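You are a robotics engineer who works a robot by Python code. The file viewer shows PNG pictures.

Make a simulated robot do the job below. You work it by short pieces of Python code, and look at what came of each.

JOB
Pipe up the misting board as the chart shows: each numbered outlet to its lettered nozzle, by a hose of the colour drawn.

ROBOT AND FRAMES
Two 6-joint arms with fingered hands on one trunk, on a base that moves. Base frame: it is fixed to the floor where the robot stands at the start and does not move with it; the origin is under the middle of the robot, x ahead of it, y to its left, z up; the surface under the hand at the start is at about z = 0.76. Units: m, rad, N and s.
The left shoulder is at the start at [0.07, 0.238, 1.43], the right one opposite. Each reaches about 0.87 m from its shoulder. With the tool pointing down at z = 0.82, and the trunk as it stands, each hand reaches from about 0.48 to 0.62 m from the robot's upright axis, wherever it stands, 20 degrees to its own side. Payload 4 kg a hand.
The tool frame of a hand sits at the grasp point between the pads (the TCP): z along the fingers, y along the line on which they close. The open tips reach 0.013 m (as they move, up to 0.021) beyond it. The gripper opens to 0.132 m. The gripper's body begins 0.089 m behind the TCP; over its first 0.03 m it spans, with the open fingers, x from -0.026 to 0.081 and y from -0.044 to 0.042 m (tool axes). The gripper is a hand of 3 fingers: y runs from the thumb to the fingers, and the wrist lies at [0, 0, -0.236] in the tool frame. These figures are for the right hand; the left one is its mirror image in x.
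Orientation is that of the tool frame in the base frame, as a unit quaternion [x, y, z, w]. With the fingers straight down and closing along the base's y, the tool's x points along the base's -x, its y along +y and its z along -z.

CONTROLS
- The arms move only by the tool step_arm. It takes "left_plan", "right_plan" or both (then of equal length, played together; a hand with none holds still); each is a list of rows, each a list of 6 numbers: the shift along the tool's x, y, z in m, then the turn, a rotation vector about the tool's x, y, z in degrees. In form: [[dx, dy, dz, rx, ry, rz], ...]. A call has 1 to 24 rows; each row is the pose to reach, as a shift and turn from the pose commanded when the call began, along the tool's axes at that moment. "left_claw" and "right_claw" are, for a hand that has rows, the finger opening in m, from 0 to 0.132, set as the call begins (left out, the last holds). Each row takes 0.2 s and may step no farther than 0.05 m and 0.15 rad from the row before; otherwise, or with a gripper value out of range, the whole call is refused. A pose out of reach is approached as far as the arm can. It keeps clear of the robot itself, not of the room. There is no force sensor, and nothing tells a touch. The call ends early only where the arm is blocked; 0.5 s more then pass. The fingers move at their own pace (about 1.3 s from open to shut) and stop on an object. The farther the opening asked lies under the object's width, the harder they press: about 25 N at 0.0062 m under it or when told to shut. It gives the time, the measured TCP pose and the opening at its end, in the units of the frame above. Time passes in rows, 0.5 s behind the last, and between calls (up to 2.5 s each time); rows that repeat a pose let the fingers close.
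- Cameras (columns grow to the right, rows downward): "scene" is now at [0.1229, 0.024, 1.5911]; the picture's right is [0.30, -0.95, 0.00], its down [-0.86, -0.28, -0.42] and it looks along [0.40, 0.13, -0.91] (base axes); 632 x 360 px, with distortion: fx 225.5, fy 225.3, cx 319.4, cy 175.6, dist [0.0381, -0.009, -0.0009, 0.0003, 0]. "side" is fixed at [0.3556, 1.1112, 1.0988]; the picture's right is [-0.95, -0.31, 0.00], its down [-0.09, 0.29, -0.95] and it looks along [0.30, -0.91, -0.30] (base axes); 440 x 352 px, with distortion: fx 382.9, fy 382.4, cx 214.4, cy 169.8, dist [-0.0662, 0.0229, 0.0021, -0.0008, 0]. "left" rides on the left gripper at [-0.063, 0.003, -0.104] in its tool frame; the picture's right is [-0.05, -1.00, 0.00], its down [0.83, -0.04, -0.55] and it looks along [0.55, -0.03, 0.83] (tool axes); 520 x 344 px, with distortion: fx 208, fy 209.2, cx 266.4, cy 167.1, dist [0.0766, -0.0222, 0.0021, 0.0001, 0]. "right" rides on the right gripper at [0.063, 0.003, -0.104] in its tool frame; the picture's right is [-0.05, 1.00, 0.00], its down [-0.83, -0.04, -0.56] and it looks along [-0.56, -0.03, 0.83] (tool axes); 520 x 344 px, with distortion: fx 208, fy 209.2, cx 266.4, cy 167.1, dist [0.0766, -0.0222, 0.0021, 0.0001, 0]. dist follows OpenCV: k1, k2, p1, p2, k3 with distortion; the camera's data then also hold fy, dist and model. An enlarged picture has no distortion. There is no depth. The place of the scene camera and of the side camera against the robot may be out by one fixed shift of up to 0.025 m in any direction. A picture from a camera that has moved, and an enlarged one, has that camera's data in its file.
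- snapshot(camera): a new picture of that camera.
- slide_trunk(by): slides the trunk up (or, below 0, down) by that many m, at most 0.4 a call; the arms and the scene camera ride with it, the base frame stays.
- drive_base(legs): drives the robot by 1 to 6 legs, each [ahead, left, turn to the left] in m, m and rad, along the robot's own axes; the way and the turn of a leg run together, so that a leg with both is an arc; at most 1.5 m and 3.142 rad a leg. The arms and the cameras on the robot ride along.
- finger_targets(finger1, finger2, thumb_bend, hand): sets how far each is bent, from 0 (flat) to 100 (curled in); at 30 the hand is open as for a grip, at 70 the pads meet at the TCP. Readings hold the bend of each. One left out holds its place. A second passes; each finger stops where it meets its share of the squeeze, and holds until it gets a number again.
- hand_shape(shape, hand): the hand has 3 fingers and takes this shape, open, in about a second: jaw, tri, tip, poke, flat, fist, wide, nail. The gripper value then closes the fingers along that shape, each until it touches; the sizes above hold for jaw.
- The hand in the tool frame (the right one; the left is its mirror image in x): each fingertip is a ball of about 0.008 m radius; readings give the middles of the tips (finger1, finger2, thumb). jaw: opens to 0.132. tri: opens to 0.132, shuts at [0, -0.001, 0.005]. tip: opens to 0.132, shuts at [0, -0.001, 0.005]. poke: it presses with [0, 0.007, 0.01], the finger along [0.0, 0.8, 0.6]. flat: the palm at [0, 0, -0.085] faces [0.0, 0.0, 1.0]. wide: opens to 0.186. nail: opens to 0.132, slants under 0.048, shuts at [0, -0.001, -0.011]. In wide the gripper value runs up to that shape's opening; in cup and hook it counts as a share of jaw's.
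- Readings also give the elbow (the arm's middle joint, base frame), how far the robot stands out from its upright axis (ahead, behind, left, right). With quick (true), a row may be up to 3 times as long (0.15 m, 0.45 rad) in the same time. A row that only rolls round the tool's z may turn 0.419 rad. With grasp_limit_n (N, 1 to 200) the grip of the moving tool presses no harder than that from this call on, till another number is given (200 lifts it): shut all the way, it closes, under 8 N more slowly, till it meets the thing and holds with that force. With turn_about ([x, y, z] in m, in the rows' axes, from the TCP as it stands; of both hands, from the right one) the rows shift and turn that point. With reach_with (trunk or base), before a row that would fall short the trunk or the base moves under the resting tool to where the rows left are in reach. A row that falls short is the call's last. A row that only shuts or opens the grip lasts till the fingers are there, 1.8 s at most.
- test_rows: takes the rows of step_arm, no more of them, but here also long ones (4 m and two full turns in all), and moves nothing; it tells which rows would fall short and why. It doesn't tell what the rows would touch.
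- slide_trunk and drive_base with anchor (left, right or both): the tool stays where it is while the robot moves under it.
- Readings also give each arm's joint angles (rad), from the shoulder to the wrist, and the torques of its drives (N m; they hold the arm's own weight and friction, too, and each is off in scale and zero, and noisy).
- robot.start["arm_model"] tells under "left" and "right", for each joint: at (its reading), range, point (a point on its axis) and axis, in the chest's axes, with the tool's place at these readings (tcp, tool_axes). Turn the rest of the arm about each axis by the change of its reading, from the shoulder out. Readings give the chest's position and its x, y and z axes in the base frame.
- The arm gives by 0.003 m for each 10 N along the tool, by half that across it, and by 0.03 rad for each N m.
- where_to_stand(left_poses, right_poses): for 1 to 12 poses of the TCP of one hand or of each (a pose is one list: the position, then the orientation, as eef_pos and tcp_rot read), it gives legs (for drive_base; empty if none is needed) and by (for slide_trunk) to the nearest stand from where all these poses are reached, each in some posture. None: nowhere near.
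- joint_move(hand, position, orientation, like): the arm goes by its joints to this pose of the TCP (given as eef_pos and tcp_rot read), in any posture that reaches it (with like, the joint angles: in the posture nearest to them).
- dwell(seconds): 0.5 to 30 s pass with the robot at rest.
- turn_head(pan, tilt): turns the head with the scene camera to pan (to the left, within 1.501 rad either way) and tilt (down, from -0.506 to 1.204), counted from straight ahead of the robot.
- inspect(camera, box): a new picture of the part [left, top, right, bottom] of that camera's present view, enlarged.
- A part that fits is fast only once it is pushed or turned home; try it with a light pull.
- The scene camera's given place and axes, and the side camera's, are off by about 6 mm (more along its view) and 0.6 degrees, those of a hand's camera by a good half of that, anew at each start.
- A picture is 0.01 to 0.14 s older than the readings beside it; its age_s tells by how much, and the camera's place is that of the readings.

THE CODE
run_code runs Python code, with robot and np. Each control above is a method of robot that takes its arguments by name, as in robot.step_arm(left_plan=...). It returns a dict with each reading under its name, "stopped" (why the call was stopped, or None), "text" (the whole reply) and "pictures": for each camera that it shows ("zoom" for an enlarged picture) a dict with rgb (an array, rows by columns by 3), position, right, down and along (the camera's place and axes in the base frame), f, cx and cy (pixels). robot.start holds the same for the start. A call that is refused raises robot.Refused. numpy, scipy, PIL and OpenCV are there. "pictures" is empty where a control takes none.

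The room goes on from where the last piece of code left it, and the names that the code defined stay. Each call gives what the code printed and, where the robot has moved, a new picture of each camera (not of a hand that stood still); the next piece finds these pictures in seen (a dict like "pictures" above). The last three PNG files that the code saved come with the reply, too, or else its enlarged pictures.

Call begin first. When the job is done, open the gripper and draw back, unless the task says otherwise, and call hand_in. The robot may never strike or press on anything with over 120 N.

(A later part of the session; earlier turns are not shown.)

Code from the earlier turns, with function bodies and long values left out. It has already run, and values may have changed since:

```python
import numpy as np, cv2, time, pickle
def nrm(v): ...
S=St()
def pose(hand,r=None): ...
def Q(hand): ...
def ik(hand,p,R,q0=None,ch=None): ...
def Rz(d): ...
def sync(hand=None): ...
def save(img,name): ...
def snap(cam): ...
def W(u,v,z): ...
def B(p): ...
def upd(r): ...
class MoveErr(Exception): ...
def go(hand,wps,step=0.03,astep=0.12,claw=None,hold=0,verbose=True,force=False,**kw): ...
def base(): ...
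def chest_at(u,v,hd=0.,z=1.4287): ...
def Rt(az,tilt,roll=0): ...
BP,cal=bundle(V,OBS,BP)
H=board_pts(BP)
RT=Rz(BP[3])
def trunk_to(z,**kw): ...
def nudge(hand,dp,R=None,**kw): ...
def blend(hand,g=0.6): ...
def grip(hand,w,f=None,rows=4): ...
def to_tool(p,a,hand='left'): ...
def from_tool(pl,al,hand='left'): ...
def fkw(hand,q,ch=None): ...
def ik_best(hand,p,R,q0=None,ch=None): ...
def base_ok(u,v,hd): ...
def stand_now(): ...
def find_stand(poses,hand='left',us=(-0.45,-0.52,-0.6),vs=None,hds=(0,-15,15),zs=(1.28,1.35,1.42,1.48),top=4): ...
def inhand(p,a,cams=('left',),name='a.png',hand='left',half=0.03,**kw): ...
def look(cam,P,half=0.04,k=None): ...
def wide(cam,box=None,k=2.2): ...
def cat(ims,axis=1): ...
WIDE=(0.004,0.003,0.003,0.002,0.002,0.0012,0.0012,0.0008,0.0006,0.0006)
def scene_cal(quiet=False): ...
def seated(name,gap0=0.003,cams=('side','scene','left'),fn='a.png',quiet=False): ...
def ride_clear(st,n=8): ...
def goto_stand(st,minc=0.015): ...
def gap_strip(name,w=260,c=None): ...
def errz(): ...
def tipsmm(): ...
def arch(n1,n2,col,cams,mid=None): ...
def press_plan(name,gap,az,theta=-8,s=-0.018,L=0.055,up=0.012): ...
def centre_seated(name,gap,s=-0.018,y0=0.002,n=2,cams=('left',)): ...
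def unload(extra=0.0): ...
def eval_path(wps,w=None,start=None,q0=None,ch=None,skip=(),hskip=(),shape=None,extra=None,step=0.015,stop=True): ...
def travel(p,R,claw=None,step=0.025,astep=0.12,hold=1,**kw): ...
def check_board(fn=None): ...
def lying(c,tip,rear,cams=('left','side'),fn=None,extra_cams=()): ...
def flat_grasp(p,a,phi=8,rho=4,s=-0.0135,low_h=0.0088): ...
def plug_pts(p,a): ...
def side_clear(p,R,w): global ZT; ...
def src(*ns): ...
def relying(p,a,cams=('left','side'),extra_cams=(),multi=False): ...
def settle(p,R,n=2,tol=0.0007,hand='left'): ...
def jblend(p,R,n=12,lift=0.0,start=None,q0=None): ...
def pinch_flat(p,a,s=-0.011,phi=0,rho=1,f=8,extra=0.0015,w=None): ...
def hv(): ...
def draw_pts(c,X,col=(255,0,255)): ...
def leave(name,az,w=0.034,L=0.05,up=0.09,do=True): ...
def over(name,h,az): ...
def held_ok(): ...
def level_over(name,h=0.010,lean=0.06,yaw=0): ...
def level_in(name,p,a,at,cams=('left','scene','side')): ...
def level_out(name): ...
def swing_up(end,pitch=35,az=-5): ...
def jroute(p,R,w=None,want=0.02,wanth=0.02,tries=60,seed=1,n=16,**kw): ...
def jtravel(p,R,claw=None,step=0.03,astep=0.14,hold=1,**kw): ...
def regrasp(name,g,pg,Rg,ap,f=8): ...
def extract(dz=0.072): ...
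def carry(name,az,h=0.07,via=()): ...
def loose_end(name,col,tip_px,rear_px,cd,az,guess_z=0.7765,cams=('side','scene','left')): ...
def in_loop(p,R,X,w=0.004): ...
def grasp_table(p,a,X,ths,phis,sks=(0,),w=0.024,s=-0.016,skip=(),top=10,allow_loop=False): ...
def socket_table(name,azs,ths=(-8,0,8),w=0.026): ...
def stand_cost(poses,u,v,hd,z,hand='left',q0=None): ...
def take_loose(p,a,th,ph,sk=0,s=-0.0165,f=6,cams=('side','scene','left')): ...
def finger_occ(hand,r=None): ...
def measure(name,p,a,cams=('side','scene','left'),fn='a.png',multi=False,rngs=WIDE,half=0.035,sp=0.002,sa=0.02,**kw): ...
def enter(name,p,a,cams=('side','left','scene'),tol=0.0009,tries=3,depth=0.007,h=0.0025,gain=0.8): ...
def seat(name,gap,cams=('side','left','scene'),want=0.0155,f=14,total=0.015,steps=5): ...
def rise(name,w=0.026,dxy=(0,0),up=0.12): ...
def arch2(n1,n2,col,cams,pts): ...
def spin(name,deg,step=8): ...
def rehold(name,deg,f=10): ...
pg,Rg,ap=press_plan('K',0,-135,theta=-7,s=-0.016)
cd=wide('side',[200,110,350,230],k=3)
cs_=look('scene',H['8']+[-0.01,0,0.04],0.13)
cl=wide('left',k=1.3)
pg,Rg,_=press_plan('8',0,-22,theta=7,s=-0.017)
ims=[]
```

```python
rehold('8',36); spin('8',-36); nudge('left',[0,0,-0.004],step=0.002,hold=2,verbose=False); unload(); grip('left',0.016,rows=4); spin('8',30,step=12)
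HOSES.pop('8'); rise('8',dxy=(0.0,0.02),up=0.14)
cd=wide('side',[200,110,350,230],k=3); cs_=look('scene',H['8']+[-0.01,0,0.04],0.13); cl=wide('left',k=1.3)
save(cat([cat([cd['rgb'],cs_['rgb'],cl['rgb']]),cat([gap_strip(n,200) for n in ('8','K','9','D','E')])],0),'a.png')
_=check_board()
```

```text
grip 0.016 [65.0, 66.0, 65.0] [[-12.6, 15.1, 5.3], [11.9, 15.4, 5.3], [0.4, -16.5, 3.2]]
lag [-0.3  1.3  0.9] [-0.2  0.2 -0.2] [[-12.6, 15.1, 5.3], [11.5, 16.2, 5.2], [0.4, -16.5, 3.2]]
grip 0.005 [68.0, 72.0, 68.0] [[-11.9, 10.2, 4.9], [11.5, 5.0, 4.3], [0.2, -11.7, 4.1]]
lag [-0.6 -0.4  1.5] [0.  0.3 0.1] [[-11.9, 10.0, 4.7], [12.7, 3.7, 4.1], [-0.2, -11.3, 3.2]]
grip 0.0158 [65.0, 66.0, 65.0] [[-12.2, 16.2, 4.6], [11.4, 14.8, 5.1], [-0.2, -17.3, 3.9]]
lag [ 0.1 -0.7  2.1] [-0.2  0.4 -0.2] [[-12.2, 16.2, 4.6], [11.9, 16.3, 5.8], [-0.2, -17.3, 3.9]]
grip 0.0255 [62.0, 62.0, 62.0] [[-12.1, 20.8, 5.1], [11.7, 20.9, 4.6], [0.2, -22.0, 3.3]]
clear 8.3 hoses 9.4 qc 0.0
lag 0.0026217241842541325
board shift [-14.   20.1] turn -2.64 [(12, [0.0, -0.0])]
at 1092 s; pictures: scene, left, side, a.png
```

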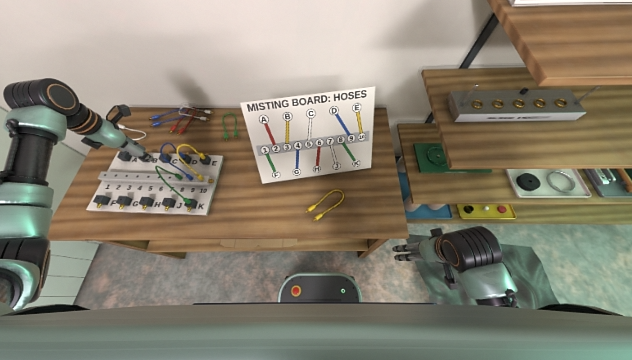

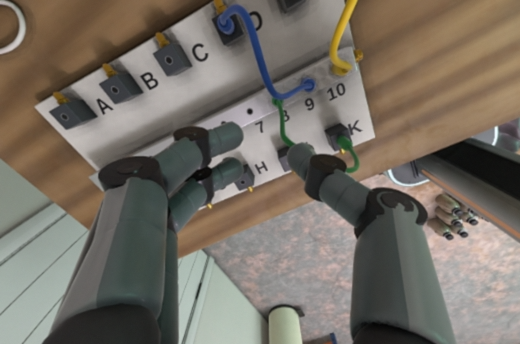

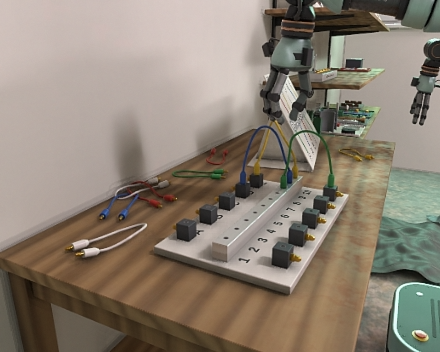

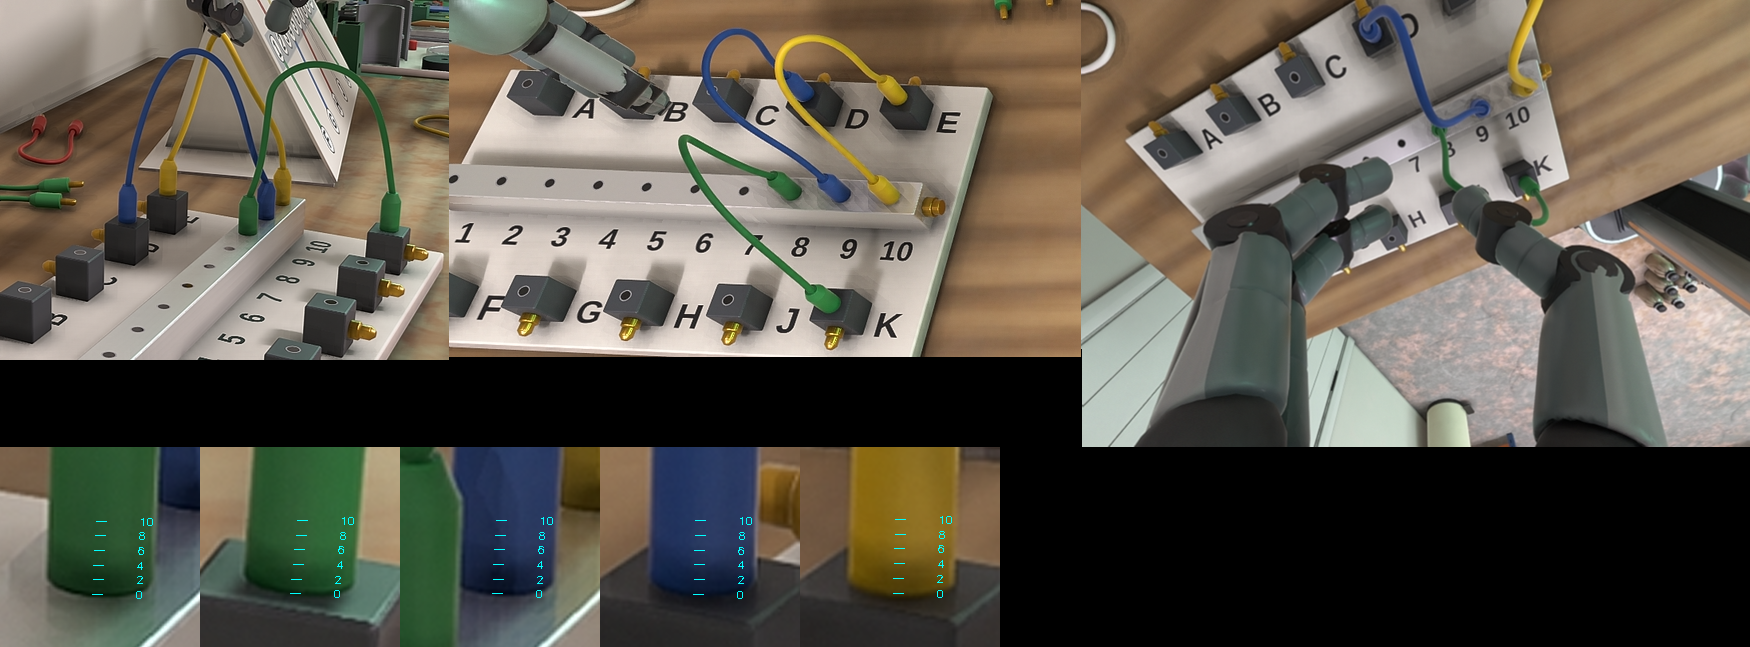

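```python
HOSES['8']=arch('K','8','green',[cd,cs_,cl]); print(np.round(B(HOSES['8'][::6]),3))
cw=look('side',W(0.2,0.26,0.77),0.09); save(cw['rgb'],'a.png')
for v in (0.0,0.06):
    print([ (hd,base_ok(-0.485,v,hd)) for hd in (0,-10,-20)])
```

```text
[[-0.109 -0.127  0.834]
 [-0.103 -0.124  0.865]
 [-0.096 -0.116  0.894]
 [-0.082 -0.104  0.92 ]
 [-0.055 -0.094  0.93 ]
 [-0.035 -0.073  0.92 ]
 [-0.029 -0.069  0.89 ]
 [-0.025 -0.073  0.859]]
[(0, True), (-10, True), (-20, True)]
[(0, True), (-10, True), (-20, True)]
at 1092 s; pictures: a.png
```

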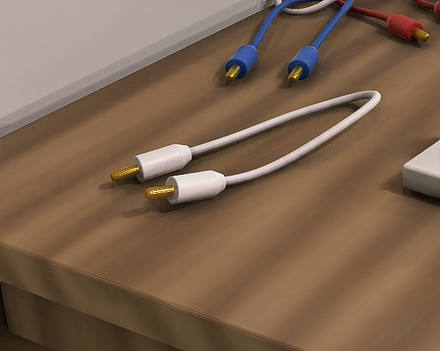

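```python
p1,a1,im=lying(cw,(145,194),(225,183),cams=('side',)); p2,a2,im2=lying(cw,(112,177),(191,154),cams=('side',))
pg,Rg,d=flat_grasp(p1,a1,phi=2,rho=1,s=-0.011); print(B(pg),side_clear(pg,Rg,0.022),hose_clear(pg,Rg,plug_pts(p2,a2),0.022))
ps=[(pg+[0,0,0.04],Rg),(pg,Rg),(pg+RT@np.array([-0.02,0,0.04]),Rt(-50,45))]
st=find_stand(ps,us=(-0.485,),vs=(-0.05,0.02,0.08),hds=(-10,-20),zs=(1.30,1.33),top=3)
print(np.round(stand_cost(ps,*st)[1],2)); print(ride_clear(st))
```

```text
score 2.98 plug B [0.2096 0.2863 0.771 ] axis [0.316 0.924 0.218] inl [(55, 69)] shift []
score 2.59 plug B [0.2483 0.2727 0.7667] axis [0.38  0.925 0.005] inl [(51, 67)] shift []
[0.2059 0.2759 0.7745] 0.05978714779843319 0.0016409141584041932
1.46 0.0 (-0.485, -0.05, -20.0, 1.3) [ 0.04  0.86  0.    1.04  1.71 -0.92  0.24]
1.57 0.0 (-0.485, 0.02, -20.0, 1.33) [ 0.07  0.71  0.    1.11  1.5  -0.86  0.35]
1.6 0.0 (-0.485, 0.02, -20.0, 1.3) [ 0.02  0.77  0.    1.22  1.5  -0.86  0.47]
[[ 0.57  0.57  0.    0.86  0.45 -1.5  -0.34]
 [ 0.63  0.53  0.    0.67  0.41 -1.36 -0.39]
 [ 0.04  0.86  0.    1.04  1.71 -0.92  0.24]]
[np.float64(0.01942337966925507), np.float64(0.014251472814077125)]
at 1092 s; pictures: 1795_zoom.png, 1796_zoom.png
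```

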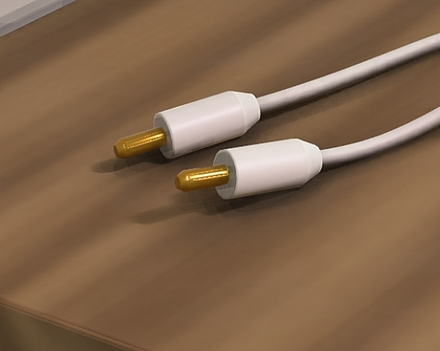

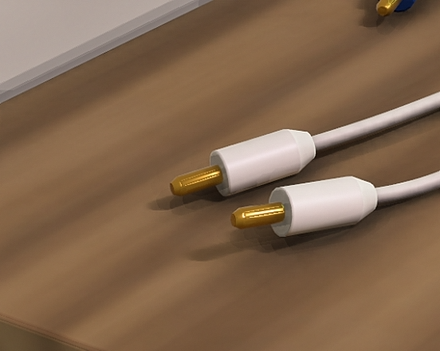

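```python
st=(-0.485,0.0,-20,1.32)
go('left',(W(-0.03,-0.02,1.0),Rt(-30,15)),step=0.02,verbose=False)
print(ride_clear(st)); goto_stand(st)
travel(pg+[0,0,0.03],Rg,claw=0.022,hold=4)
p1,a1,im=relying(p1,a1,cams=('left','side')); p2,a2,im2=relying(p2,a2,cams=('side','left')); save(cat([im,im2]),'a.png'); print(tipsmm())
def check_wps(w,start=None,q0=None,wd=0.011):
    r=eval_path(w,w=wd,start=start,q0=q0,stop=False); print('clear %.1f hoses %.1f qc %.1f'%(r['c']*1000,min(r['hc'],1)*1000,r['qc']),np.round(r['q'],2)); return r
pg,Rg,d=flat_grasp(p1,a1,phi=2,rho=1,s=-0.011)
WU=[(pg+[0,0,0.008],Rg),(W(0.197,0.28,0.795),Rt(-102,25)),(W(0.172,0.285,0.815),Rt(-85,50)),(W(0.15,0.29,0.835),Rt(-60,75)),(W(0.13,0.29,0.86),Rt(-35,97)),(W(0.12,0.29,0.895),Rt(-25,97))]
for k in range(2,7): r=check_wps(WU[1:k],start=WU[0])
```

```text
[np.float64(0.05868592833967358), np.float64(0.050687597627623815)]
base B [-0.4953 -0.0085] hd -19.11
chest z 1.3212
route try 0 clear 29.8 hoses 281.5 qc 0.00 [ 0.71  0.43  0.    0.63  0.3  -1.37 -0.34]
left B [0.2068 0.2776 0.805 ] err mm [0.8 1.8 0.5] deg [ 0.23 -0.04  0.1 ] w 0.0236 q [ 0.68  0.44  0.    0.69  0.31 -1.4  -0.33]
plug B [0.2096 0.288  0.7716] axis [0.297 0.928 0.225] inl [(61, 70), (62, 69)] shift [[-1.4, 0.1]]
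plug B [0.2473 0.2735 0.7674] axis [0.365 0.931 0.014] inl [(51, 64), (23, 23)] shift [[0.6, -0.8]]
[[-12.1, 19.1, 4.8], [12.5, 19.2, 6.4], [-0.4, -20.2, 3.8]]
clear 9.8 hoses 291.3 qc 51.1 [ 0.87  0.56  0.    0.19  0.76 -1.31 -0.59]
clear 9.8 hoses 291.3 qc 51.1 [ 0.71  0.67  0.    0.19  1.36 -1.42 -0.57]
clear 9.8 hoses 291.3 qc 51.1 [ 0.45  0.68  0.    0.19  2.14 -1.42 -0.64]
clear 9.8 hoses 291.3 qc 52.7 [ 0.36  0.53  0.    0.03  2.78 -1.54 -0.95]
clear 9.8 hoses 291.3 qc 52.7 [ 0.36  0.53  0.    0.03  2.86 -1.58 -0.99]
at 1103 s; pictures: scene, right, left, side, a.png
```

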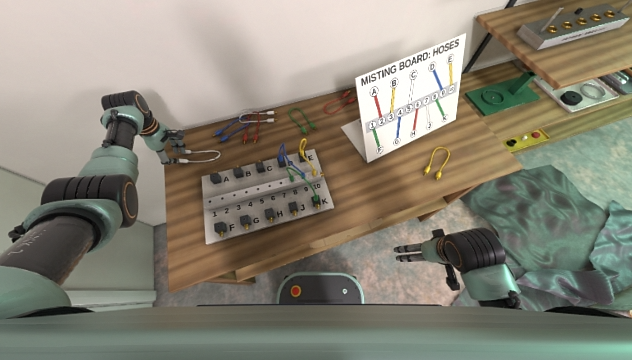

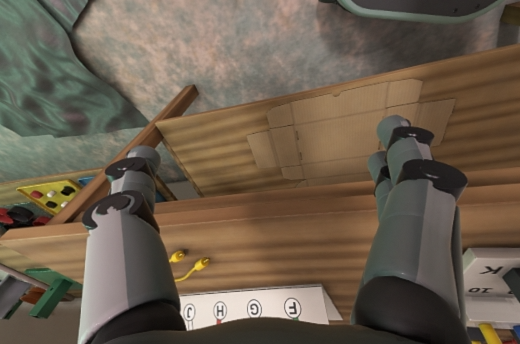

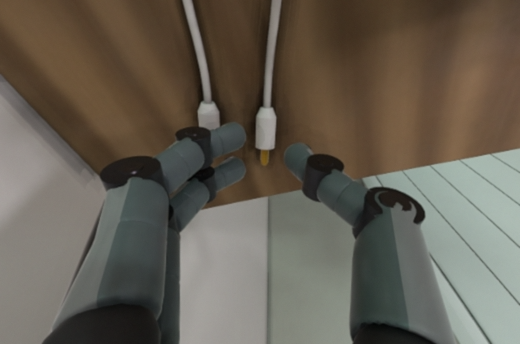

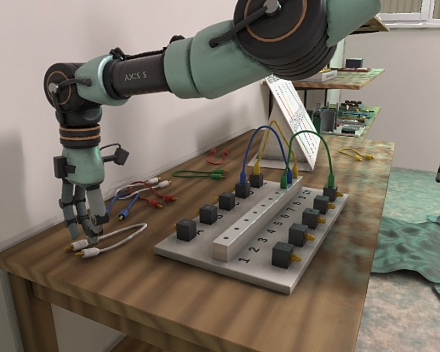

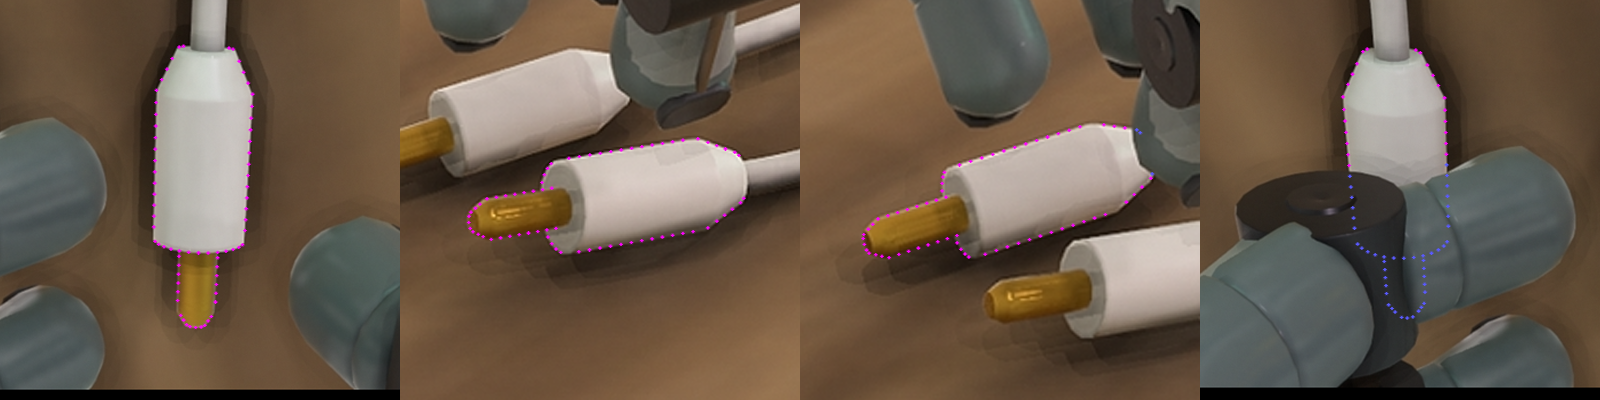

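```python
trunk_to(1.28,anchor='left')
WU=[(pg+[0,0,0.008],Rg),(W(0.18,0.278,0.795),Rt(-100,25)),(W(0.145,0.28,0.815),Rt(-80,50)),(W(0.105,0.29,0.835),Rt(-58,75)),(W(0.07,0.30,0.86),Rt(-38,97)),(W(0.05,0.30,0.895),Rt(-30,97))]
for k in range(2,7): r=check_wps(WU[1:k],start=WU[0])
```

```text
chest z 1.2804
clear 9.9 hoses 289.6 qc 1.1 [ 0.92  0.58  0.    0.19  0.76 -1.43 -0.55]
clear 9.9 hoses 289.6 qc 52.7 [ 0.82  0.7   0.    0.03  1.35 -1.51 -0.6 ]
clear 9.9 hoses 289.6 qc 52.7 [ 0.5   0.71  0.    0.03  2.14 -1.63 -0.71]
clear 9.9 hoses 289.6 qc 52.7 [ 0.29  0.58  0.    0.03  2.78 -1.76 -0.91]
clear 9.9 hoses 289.6 qc 52.7 [ 0.28  0.58  0.    0.03  2.86 -1.82 -0.94]
at 1104 s; pictures: scene, right, side
```

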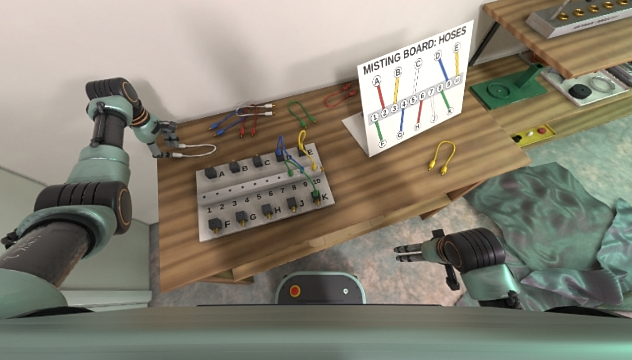

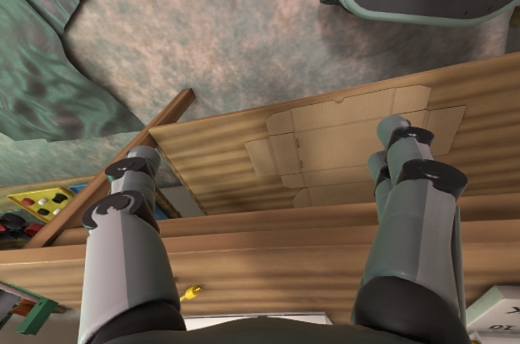

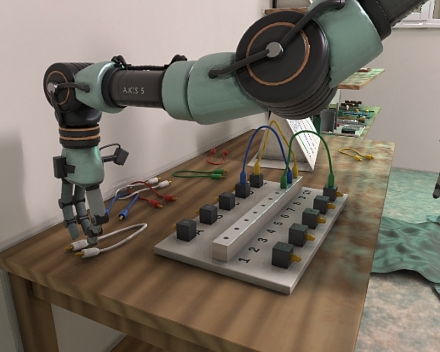

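```python
WU=[(pg+[0,0,0.008],Rg),(W(0.165,0.272,0.793),Rt(-97,20)),(W(0.125,0.28,0.815),Rt(-76,48)),(W(0.09,0.29,0.835),Rt(-56,75)),(W(0.06,0.30,0.86),Rt(-40,97)),(W(0.04,0.30,0.895),Rt(-35,97))]
for k in range(2,7): r=check_wps(WU[1:k],start=WU[0])
def run_held(wps,ims,step=0.01):
    for w_ in wps:
        go('left',w_,step=step,astep=0.08,hold=0,verbose=False); ims.append(hv()); print(tipsmm(),S.r['left_width'])
        if not held_ok(): raise MoveErr('plug slipping')
if r['qc']<3 and r['c']>0.004:
    p1,a1,ims=pinch_flat(p1,a1,phi=2); blend('left',0.7)
    try: run_held([(S.cmd['left'][0]+[0,0,0.008],S.cmd['left'][1])]+WU[1:],ims)
    finally: save(cat(ims[1:2]+ims[3:]),'a.png')
```

```text
clear 10.0 hoses 286.8 qc 0.0 [ 0.57  0.6   0.    0.79  0.84 -1.54 -0.23]
clear 10.0 hoses 286.8 qc 0.0 [ 0.16  0.82  0.    0.97  1.71 -1.3  -0.1 ]
clear 10.0 hoses 286.8 qc 0.0 [-0.27  0.86  0.    1.11  2.63 -1.   -0.48]
clear 10.0 hoses 286.8 qc 50.0 [-0.04  0.65  0.    0.61  2.86 -1.47 -0.81]
clear 10.0 hoses 286.8 qc 52.7 [ 0.26  0.59  0.    0.03  2.84 -1.87 -0.92]
at 1104 s; pictures: none, as the robot has not moved
```

```python
WU=[(pg+[0,0,0.008],Rg),(W(0.165,0.272,0.793),Rt(-97,20)),(W(0.135,0.27,0.808),Rt(-70,38)),(W(0.11,0.27,0.815),Rt(-30,42)),(W(0.09,0.27,0.82),Rt(8,45))]
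r=check_wps(WU[1:],start=WU[0])
for az in (0,8,15):
    w1=jblend(W(0.07,0.275,0.865),Rt(az,97),n=10,start=WU[-1],q0=r['q']); r1=check_wps(w1,start=WU[-1],q0=r['q']); print(np.round(B(np.array([x[0] for x in w1]))[::3],3).tolist())
```

```text
clear 10.0 hoses 266.7 qc 0.0 [-0.37  0.65  0.    1.95  0.   -0.94  2.48]
clear 18.2 hoses 265.6 qc 0.0 [-0.5   0.41  0.    1.58 -2.2  -0.69 -2.05]
[[0.099, 0.301, 0.825], [0.108, 0.352, 0.858], [0.098, 0.338, 0.883], [0.07, 0.275, 0.865]]
clear 14.0 hoses 263.4 qc 0.0 [-0.47  0.32  0.    1.6  -2.07 -0.73 -2.25]
[[0.097, 0.297, 0.823], [0.103, 0.344, 0.848], [0.093, 0.334, 0.871], [0.07, 0.275, 0.865]]
clear 2.8 hoses 252.9 qc 0.0 [-0.43  0.24  0.    1.6  -1.98 -0.79 -2.4 ]
[[0.097, 0.294, 0.822], [0.1, 0.339, 0.84], [0.089, 0.333, 0.861], [0.07, 0.275, 0.865]]
at 1104 s; pictures: none, as the robot has not moved
```

```python
def jblend(p,R,n=12,start=None,q0=None,level=None):
    p0,R0=start or S.cmd['left']; q0=ik('left',p0,R0,q0,None)[0]
    if level is None: level=R[2,2]>-0.3
    q1,e,m=ik('left',p,R,[-0.3,0.2,0,1.4,0.0,0.8,1.6],None) if level else ik_best('left',p,R,q0,None)
    if e>0.001: raise MoveErr(f'goal unreachable {e:.4f} {q1}')
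    return [fkw('left',q0+(q1-q0)*k/n,None) for k in range(1,n)]+[(np.asarray(p),R)]
w1=jblend(W(0.07,0.275,0.87),Rt(10,97),n=10,start=WU[-1],q0=r['q']); r1=check_wps(w1,start=WU[-1],q0=r['q']); print(np.round(B(np.array([x[0] for x in w1]))[::2],3).tolist())
if r1['qc']<3 and r1['c']>0.004:
    p1,a1,ims=pinch_flat(p1,a1,phi=2); blend('left',0.7)
    try: run_held([(S.cmd['left'][0]+[0,0,0.008],S.cmd['left'][1])]+WU[1:]+[w1[:5],w1[5:]],ims)
    finally: save(cat(ims[1:2]+ims[4:]),'a.png')
```

```text
clear -10.8 hoses 176.2 qc 1.2 [-0.47  0.3   0.    1.62  1.12  0.74  0.82]
[[0.089, 0.232, 0.808], [0.089, 0.173, 0.81], [0.094, 0.15, 0.836], [0.098, 0.173, 0.864], [0.086, 0.235, 0.874]]
at 1104 s; pictures: none, as the robot has not moved
```

```python
def plane_az(P,pitch,q_seed):
    best=None
    for az in np.arange(-50,70,3.):
        q,e,m=ik('left',P,Rt(az,pitch),q_seed,None)
        if e<0.001 and (best is None or abs(q[4])<best[0]): best=(abs(q[4]),az,q)
    return best[1]
def to_level(Pm,Pe,pitch=97):
    am=plane_az(Pm,45,[-0.3,0.2,0,1.8,0,-0.9,1.6]); ae=plane_az(Pe,pitch,[-0.3,0.2,0,1.4,0,0.8,1.6]); mid=(Pm,Rt(am,45))
    qm=ik('left',*mid,[-0.3,0.2,0,1.8,0,-0.9,1.6],None)[0]; print('az',am,ae)
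    return mid,jblend(Pe,Rt(ae,pitch),n=10,start=mid,q0=qm)
mid,w1=to_level(W(0.09,0.275,0.825),W(0.07,0.28,0.87))
WU=WU[:4]+[mid]; r1=check_wps(WU[1:]+w1,start=WU[0]); print(np.round(B(np.array([x[0] for x in w1]))[::2],3).tolist())
if r1['qc']<3 and r1['c']>0.004:
    p1,a1,ims=pinch_flat(p1,a1,phi=2); blend('left',0.7)
    try: run_held([(S.cmd['left'][0]+[0,0,0.008],S.cmd['left'][1])]+WU[1:]+[w1[:5],w1[5:]],ims)
    finally: save(cat(ims[1:2]+ims[4:]),'a.png')
```

```text
az 10.0 -44.0
clear 10.0 hoses 267.1 qc 1.0 [-0.37  0.73  0.    1.16 -0.02  1.07  2.26]
[[0.11, 0.27, 0.819], [0.136, 0.262, 0.816], [0.141, 0.258, 0.822], [0.127, 0.261, 0.837], [0.094, 0.271, 0.858]]
tips z [0.7699 0.7691 0.7705] lag 2.7 grip point in tool [-1.3 -0.1  5.5] a [ 0.98  0.01 -0.2 ] [(61, 68)]
tips z [0.7717 0.771  0.7725] lag 4.6 grip point in tool [ 0.4 -1.2  6.1] a [ 0.98  0.   -0.21] [(62, 68)]
grip 0.0087 [67.0, 68.0, 67.0] [[-11.1, 12.4, 4.8], [12.2, 12.0, 5.1], [0.0, -13.7, 3.1]]
held: grip point [ 0.8 -1.2  6. ] a [ 0.98 -0.04 -0.21] tips z [0.7716 0.7721 0.7733]
[[-11.7, 12.8, 4.8], [12.2, 12.0, 5.1], [0.0, -13.7, 3.1]] 0.0077
[[-11.3, 12.0, 4.7], [12.2, 12.0, 5.1], [0.0, -13.7, 3.1]] 0.008
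[[-11.3, 12.0, 4.7], [12.2, 12.0, 5.1], [0.0, -13.7, 3.1]] 0.008
[[-11.3, 12.0, 4.7], [12.2, 12.0, 5.1], [0.0, -13.7, 3.1]] 0.0078
[[-11.3, 12.0, 4.7], [12.2, 12.0, 5.1], [0.0, -13.7, 3.1]] 0.0078
[[-11.7, 12.6, 4.5], [12.5, 11.7, 5.7], [0.0, -13.7, 3.1]] 0.0089
[[-12.2, 12.6, 5.0], [12.5, 11.7, 5.7], [0.0, -13.7, 3.1]] 0.009
at 1132 s; pictures: scene, left, side, a.png
```

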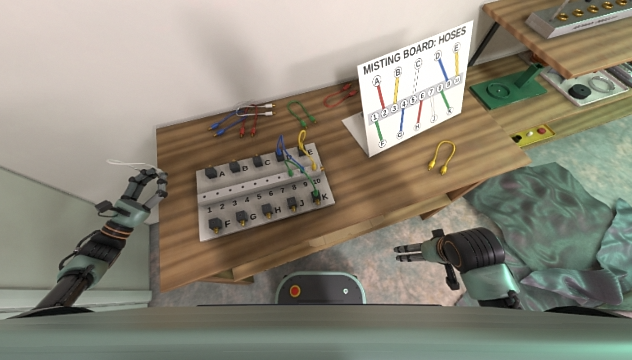

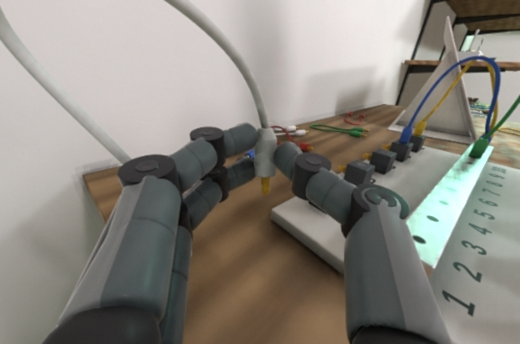

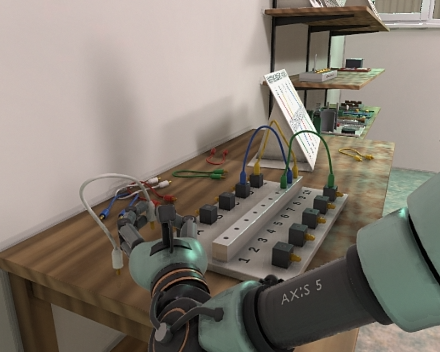

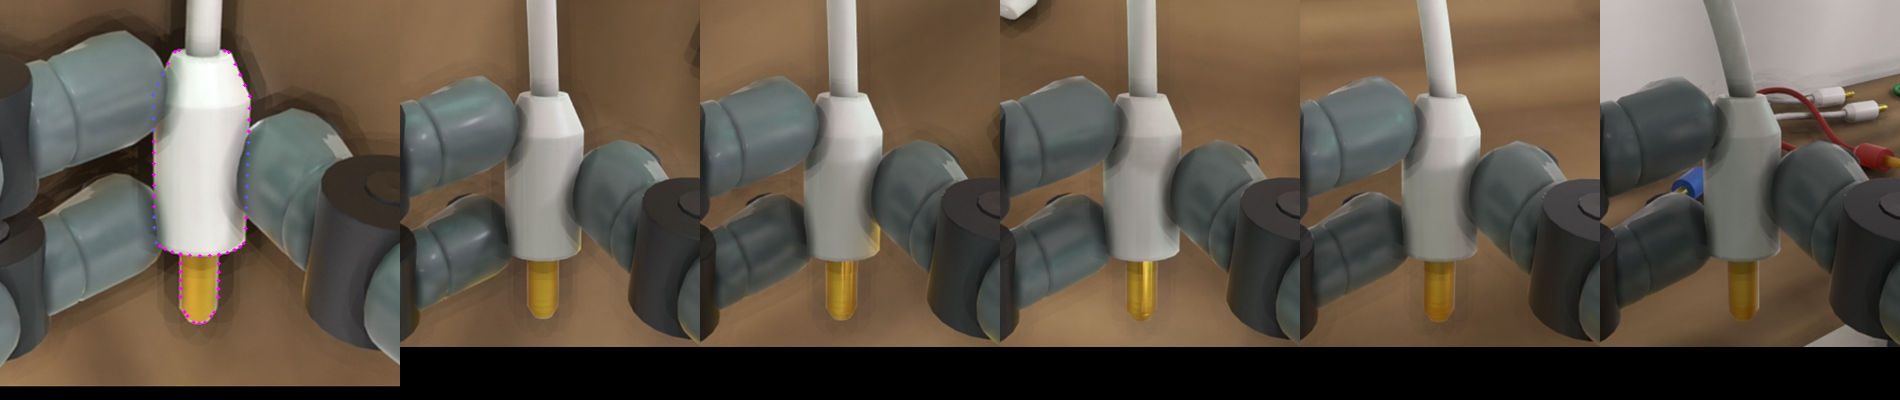

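```python
w=[(W(0.0,0.255,0.895),Rt(-30,97))]; r=check_wps(w)
if r['qc']<3: go('left',w,step=0.012,astep=0.06,verbose=False)
for st in [(-0.60,-0.04,0,1.30),(-0.58,-0.04,0,1.32)]:
    print(st,ik('left',*w[0],Q('left'),chest_at(*st)))
def anchored(u,v,hd):
    x,y,h=base(); t=W(u,v,0); dh=np.radians(BP[3]+hd)-h; d=Rz(-np.degrees(h))@np.array([t[0]-x,t[1]-y,0])
    legs=[[float(d[0]),float(d[1]),0.]]+([[0.,0.,float(dh)]] if abs(dh)>0.02 else [])
    r=upd(robot.drive_base(legs=legs,anchor='left')); sync(); print(r['stopped'],np.round(stand_now(),3),B(pose('left')[0]),np.round(Q('left'),2))
anchored(-0.58,-0.04,0); print(tipsmm(),S.r['left_width'])
```

```text
clear 46.5 hoses 292.6 qc 0.0 [-0.77  0.73  0.    1.65  0.52  0.84  1.7 ]
(-0.6, -0.04, 0, 1.3) (array([ 0.0462,  0.372 ,  0.    ,  1.1278, -0.6233,  0.8348,  2.5049]), 5.547659538809382e-10, 0.497092130261116)
(-0.58, -0.04, 0, 1.32) (array([ 0.0127,  0.3651,  0.    ,  1.0956, -0.583 ,  0.8793,  2.4421]), 5.40120978216696e-09, 0.5599100032626385)
None [-0.582 -0.038 -0.314  1.282] [0.0016 0.2578 0.8921] [-0.04  0.41  0.    1.27 -0.6   0.77  2.53]
[[-12.2, 12.6, 5.0], [12.0, 10.7, 5.0], [0.0, -13.7, 3.1]] 0.0091
at 1139 s; pictures: scene, right, left, side
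```

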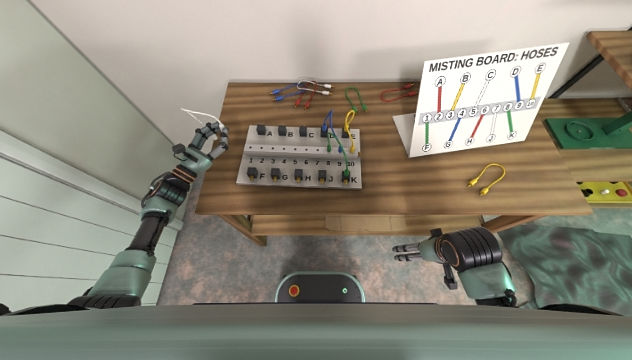

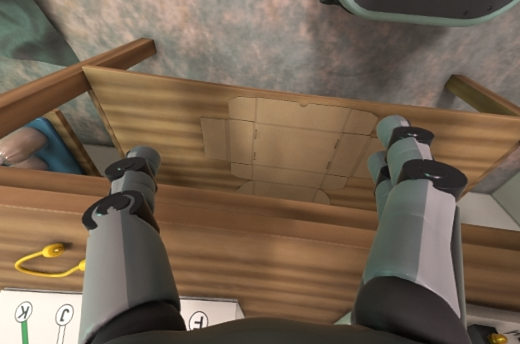

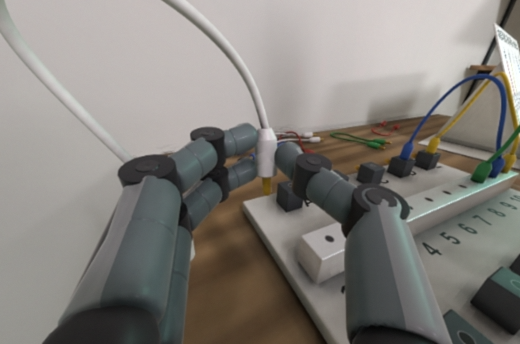

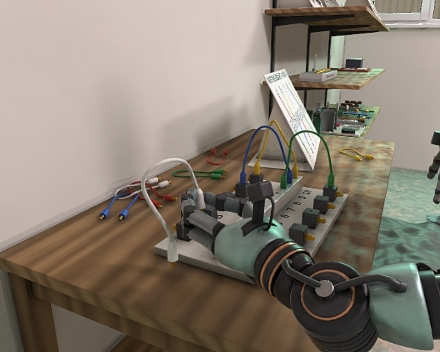

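```python
w=[(W(-0.09,0.2,0.895),Rt(-2,99))]; r=check_wps(w)
go('left',w,step=0.012,astep=0.06,verbose=False)
trunk_to(1.34,anchor='left'); anchored(-0.60,-0.10,0); scene_cal(quiet=True)
S.pl,S.al=np.array([0.012,-0.0018,0.0042]),nrm([0.98,-0.05,-0.19])
p,a=from_tool(S.pl,S.al); p,a=inhand(p,a,cams=('left','scene','side'),name='b.png',rngs=WIDE)
at=level_over('F')
p,a=from_tool(S.pl,S.al); p,a,e=measure('F',p,a,cams=('left','scene','side'))
```

```text
clear 44.1 hoses 233.3 qc 0.0 [-0.43  0.04  0.    1.7  -0.04  0.45  1.64]
chest z 1.3397
None [-0.597 -0.104  0.03   1.34 ] [-0.0898  0.2013  0.8941] [-0.29  0.18  0.    1.38  0.08  0.65  1.68]
plug B [-0.0873  0.199   0.8839] axis [-0.155 -0.091 -0.984] inl [(38, 55), (31, 36), (3, 9)] shift [[-0.2, -0.1], [-0.2, 0.0]]
tool p [10.5 -2.2  0.9] a [ 0.9478 -0.0945 -0.3044] theta 107.7 z at x=0: 4.3
tips s [-24.1  -1.   -9.5] r [13.  13.6 12.5]
clear 4.8 hoses 222.0 qc 0.0 [-0.1   0.1   0.    0.91 -0.03  1.02  1.6 ]
[[-12.2, 12.6, 5.0], [12.0, 10.7, 5.0], [0.0, -13.7, 3.1]] 0.0091
tip-hole mm [ 0.57 -0.15  9.5 ] axis [-0.075  0.003] vs hand [ 2.5  0.7 -1.1] [(38, 53), (34, 40), (9, 17)] [1, 7, 1]
at 1150 s; pictures: scene, right, left, side, b.png, a.png
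```

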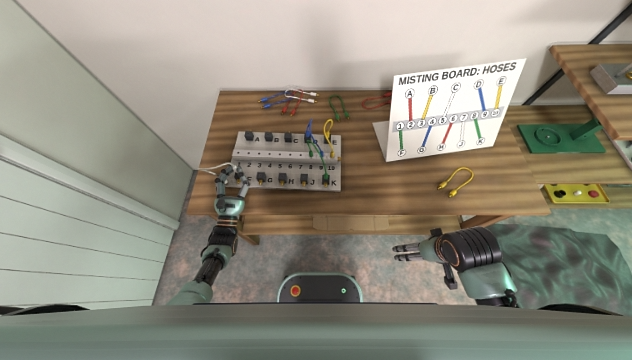

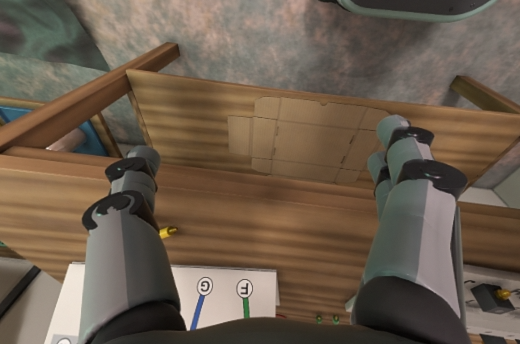

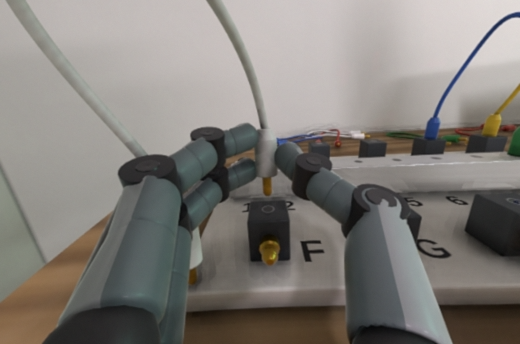

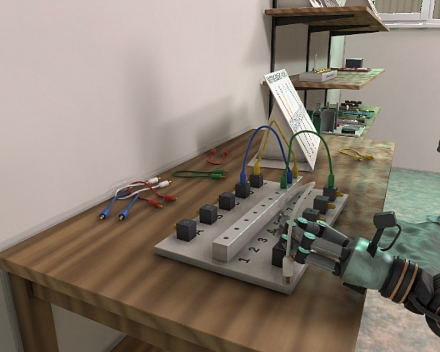

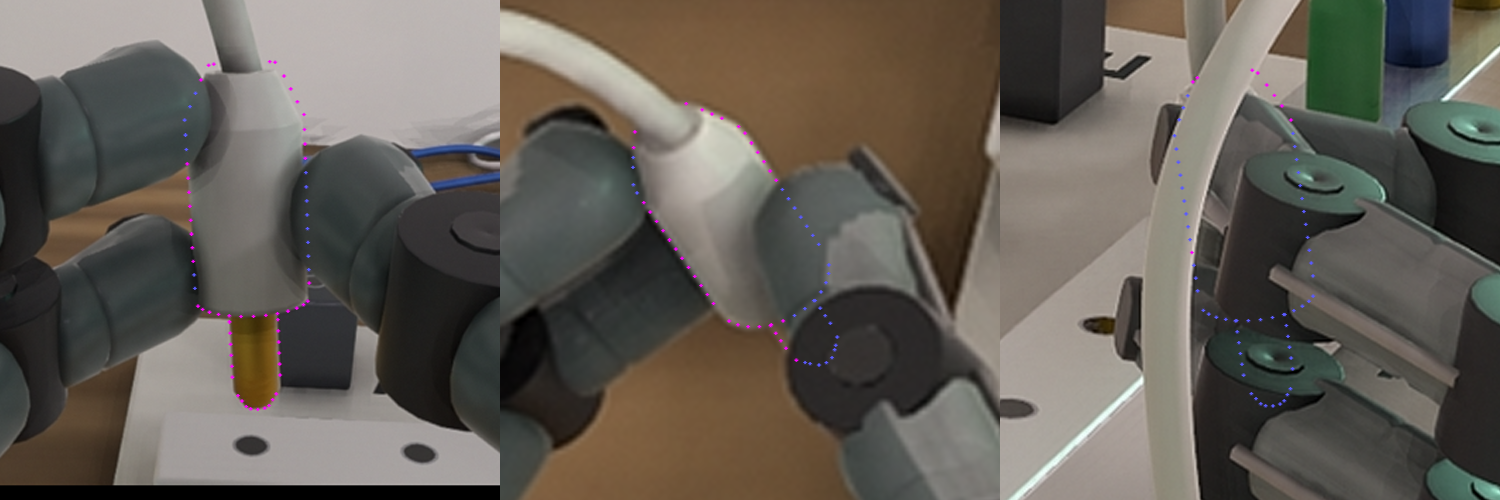

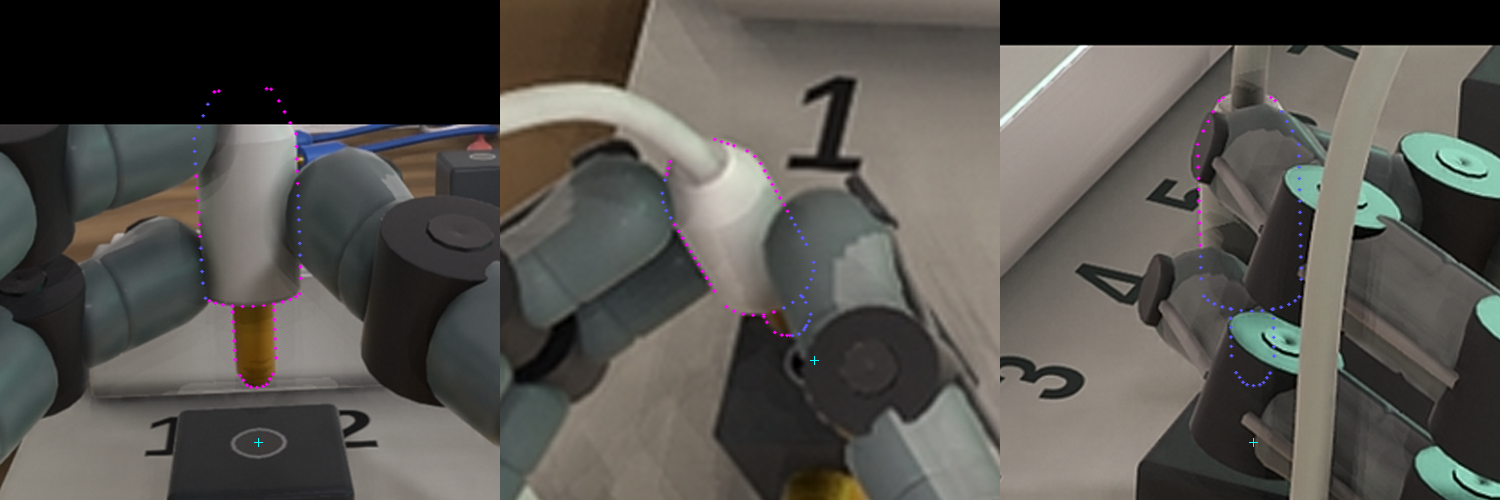

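```python
S.pl,S.al=to_tool(p,a); print(S.pl,S.al)
g=level_in('F',p,a,RT@nrm([-0.12,0,-1])); print(clearance(*pose('left'),0.02))
```

```text
[ 0.0123 -0.0016  0.003 ] [ 0.9423 -0.0957 -0.3207]
tip-hole mm [-0.33  0.67  1.38] axis [-0.124  0.004] vs hand [-1.1 -0.5 -0.7] [(37, 53), (37, 41), (4, 9)] [2, 7, 0]
F gap mm 10.62 axis [-0.129  0.007 -0.992] xy [ 1.8 -0.2] [(29, 40), (33, 36)]
F gap mm 9.25 axis [-0.144  0.008 -0.99 ] xy [ 1.8 -0.1] [(28, 39), (29, 34)]
grip 0.0132 [65.0, 65.0, 66.0] [[-11.9, 16.3, 4.9], [12.2, 16.6, 4.9], [0.2, -15.1, 4.5]]
grip 0.0198 [63.0, 63.0, 64.0] [[-11.9, 18.7, 6.1], [11.4, 18.4, 5.6], [0.0, -20.4, 5.0]]
F gap mm 9.28 axis [-0.031 -0.064 -0.997] xy [0.4 0.8] [(33, 58), (48, 51), (16, 20)]
(np.float64(-0.010766901984632694), 59)
at 1159 s; pictures: scene, left, side, a.png
```

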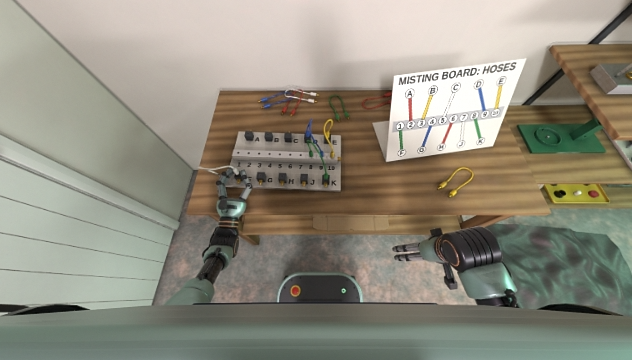

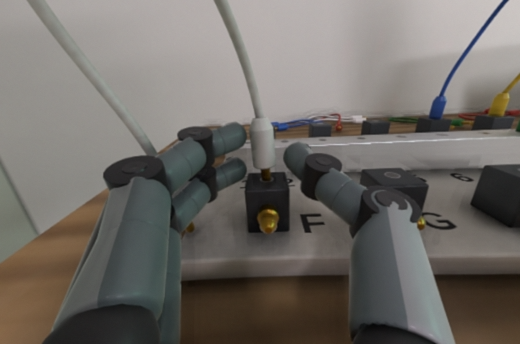

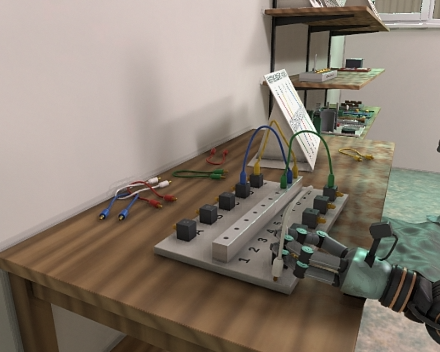

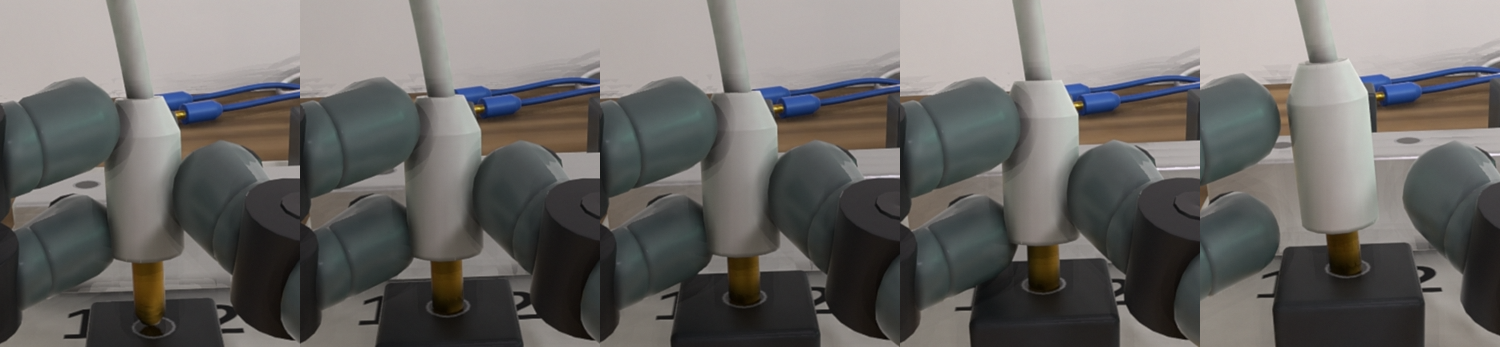

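```python
def level_deepen(name,g):
    g,p,a=seated(name,g,cams=('left','scene','side'),fn=None,quiet=True)
    R=Rt(-2,93); P=p+a*(-0.0115)-R@np.array([0,-0.0007,0.0047]); blend('left',0.5)
    go('left',(P,R),step=0.004,astep=0.05,hold=3,verbose=False)
    g,p,a=seated(name,g,cams=('left','scene','side'),fn=None,quiet=True); pl,al=to_tool(p,a); off=pl+al*(-0.0115)-[0,-0.0007,0.0047]; print('off',np.round(off*1000,1))
    if np.linalg.norm(off)>0.001: nudge('left',pose('left')[1]@np.clip(off,-0.004,0.004),step=0.003,hold=3,verbose=False)
    ims=[hv()]; grip('left',0,f=6,rows=6); ims.append(hv())
    nudge('left',[0,0,-(g-0.0045)],step=0.0015,hold=3,verbose=False); ims.append(hv())
    grip('left',0.015,rows=4); grip('left',0.022,rows=4); ims.append(hv()); save(cat(ims),'a.png')
    return seated(name,0.0065,cams=('left','scene','side'),fn=None)[0]
g=level_deepen('F',0.0093)
```

```text
off [ 0.4 -0.4  0.5]
grip 0.0062 [66.0, 67.0, 68.0] [[-12.2, 13.4, 5.3], [11.8, 11.0, 6.8], [0.1, -14.2, 4.7]]
grip 0.0122 [64.0, 64.0, 66.0] [[-12.7, 18.1, 6.7], [11.6, 17.2, 6.6], [-0.4, -17.7, 6.0]]
grip 0.0217 [63.0, 63.0, 64.0] [[-11.7, 20.3, 4.7], [11.6, 19.3, 5.8], [0.1, -20.0, 3.8]]
F gap mm 7.66 axis [-0.036 -0.078 -0.996] xy [0.2 0.7] [(32, 53), (44, 49), (13, 20)]
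at 1167 s; pictures: scene, left, side, a.png
```

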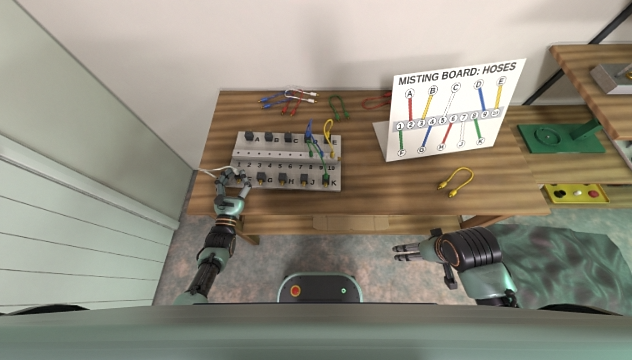

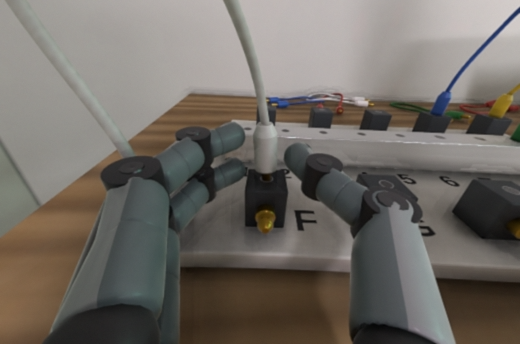

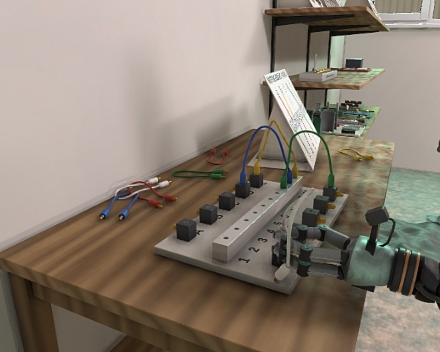

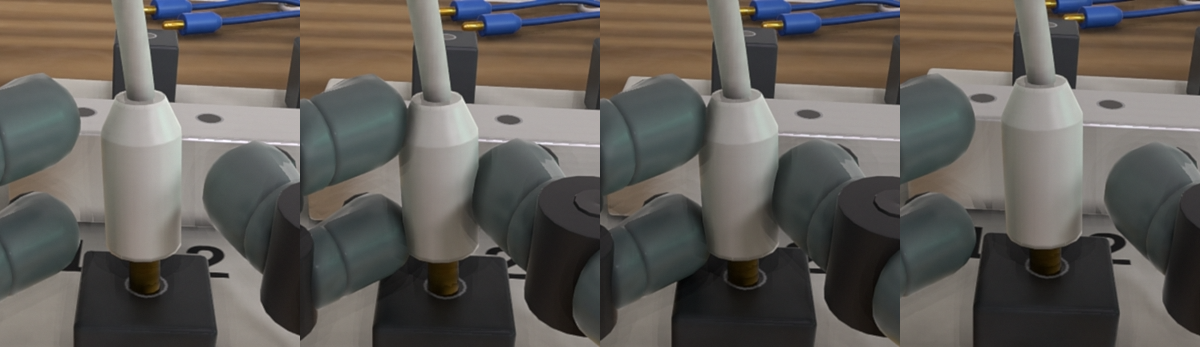

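```python
cams=level_out('F')
save(cat([c['rgb'] for c in cams]),'a.png'); print([c['rgb'].shape for c in cams])
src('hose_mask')
```

```text
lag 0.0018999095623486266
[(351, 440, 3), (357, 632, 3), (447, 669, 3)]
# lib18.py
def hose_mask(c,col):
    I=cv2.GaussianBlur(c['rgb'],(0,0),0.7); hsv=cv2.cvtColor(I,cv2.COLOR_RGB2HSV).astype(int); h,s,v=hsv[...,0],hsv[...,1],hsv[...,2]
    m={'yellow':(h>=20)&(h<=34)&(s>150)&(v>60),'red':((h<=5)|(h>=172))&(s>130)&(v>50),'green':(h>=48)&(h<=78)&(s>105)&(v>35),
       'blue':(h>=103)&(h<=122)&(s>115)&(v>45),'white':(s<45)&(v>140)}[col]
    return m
at 1171 s; pictures: scene, left, side, a.png
```

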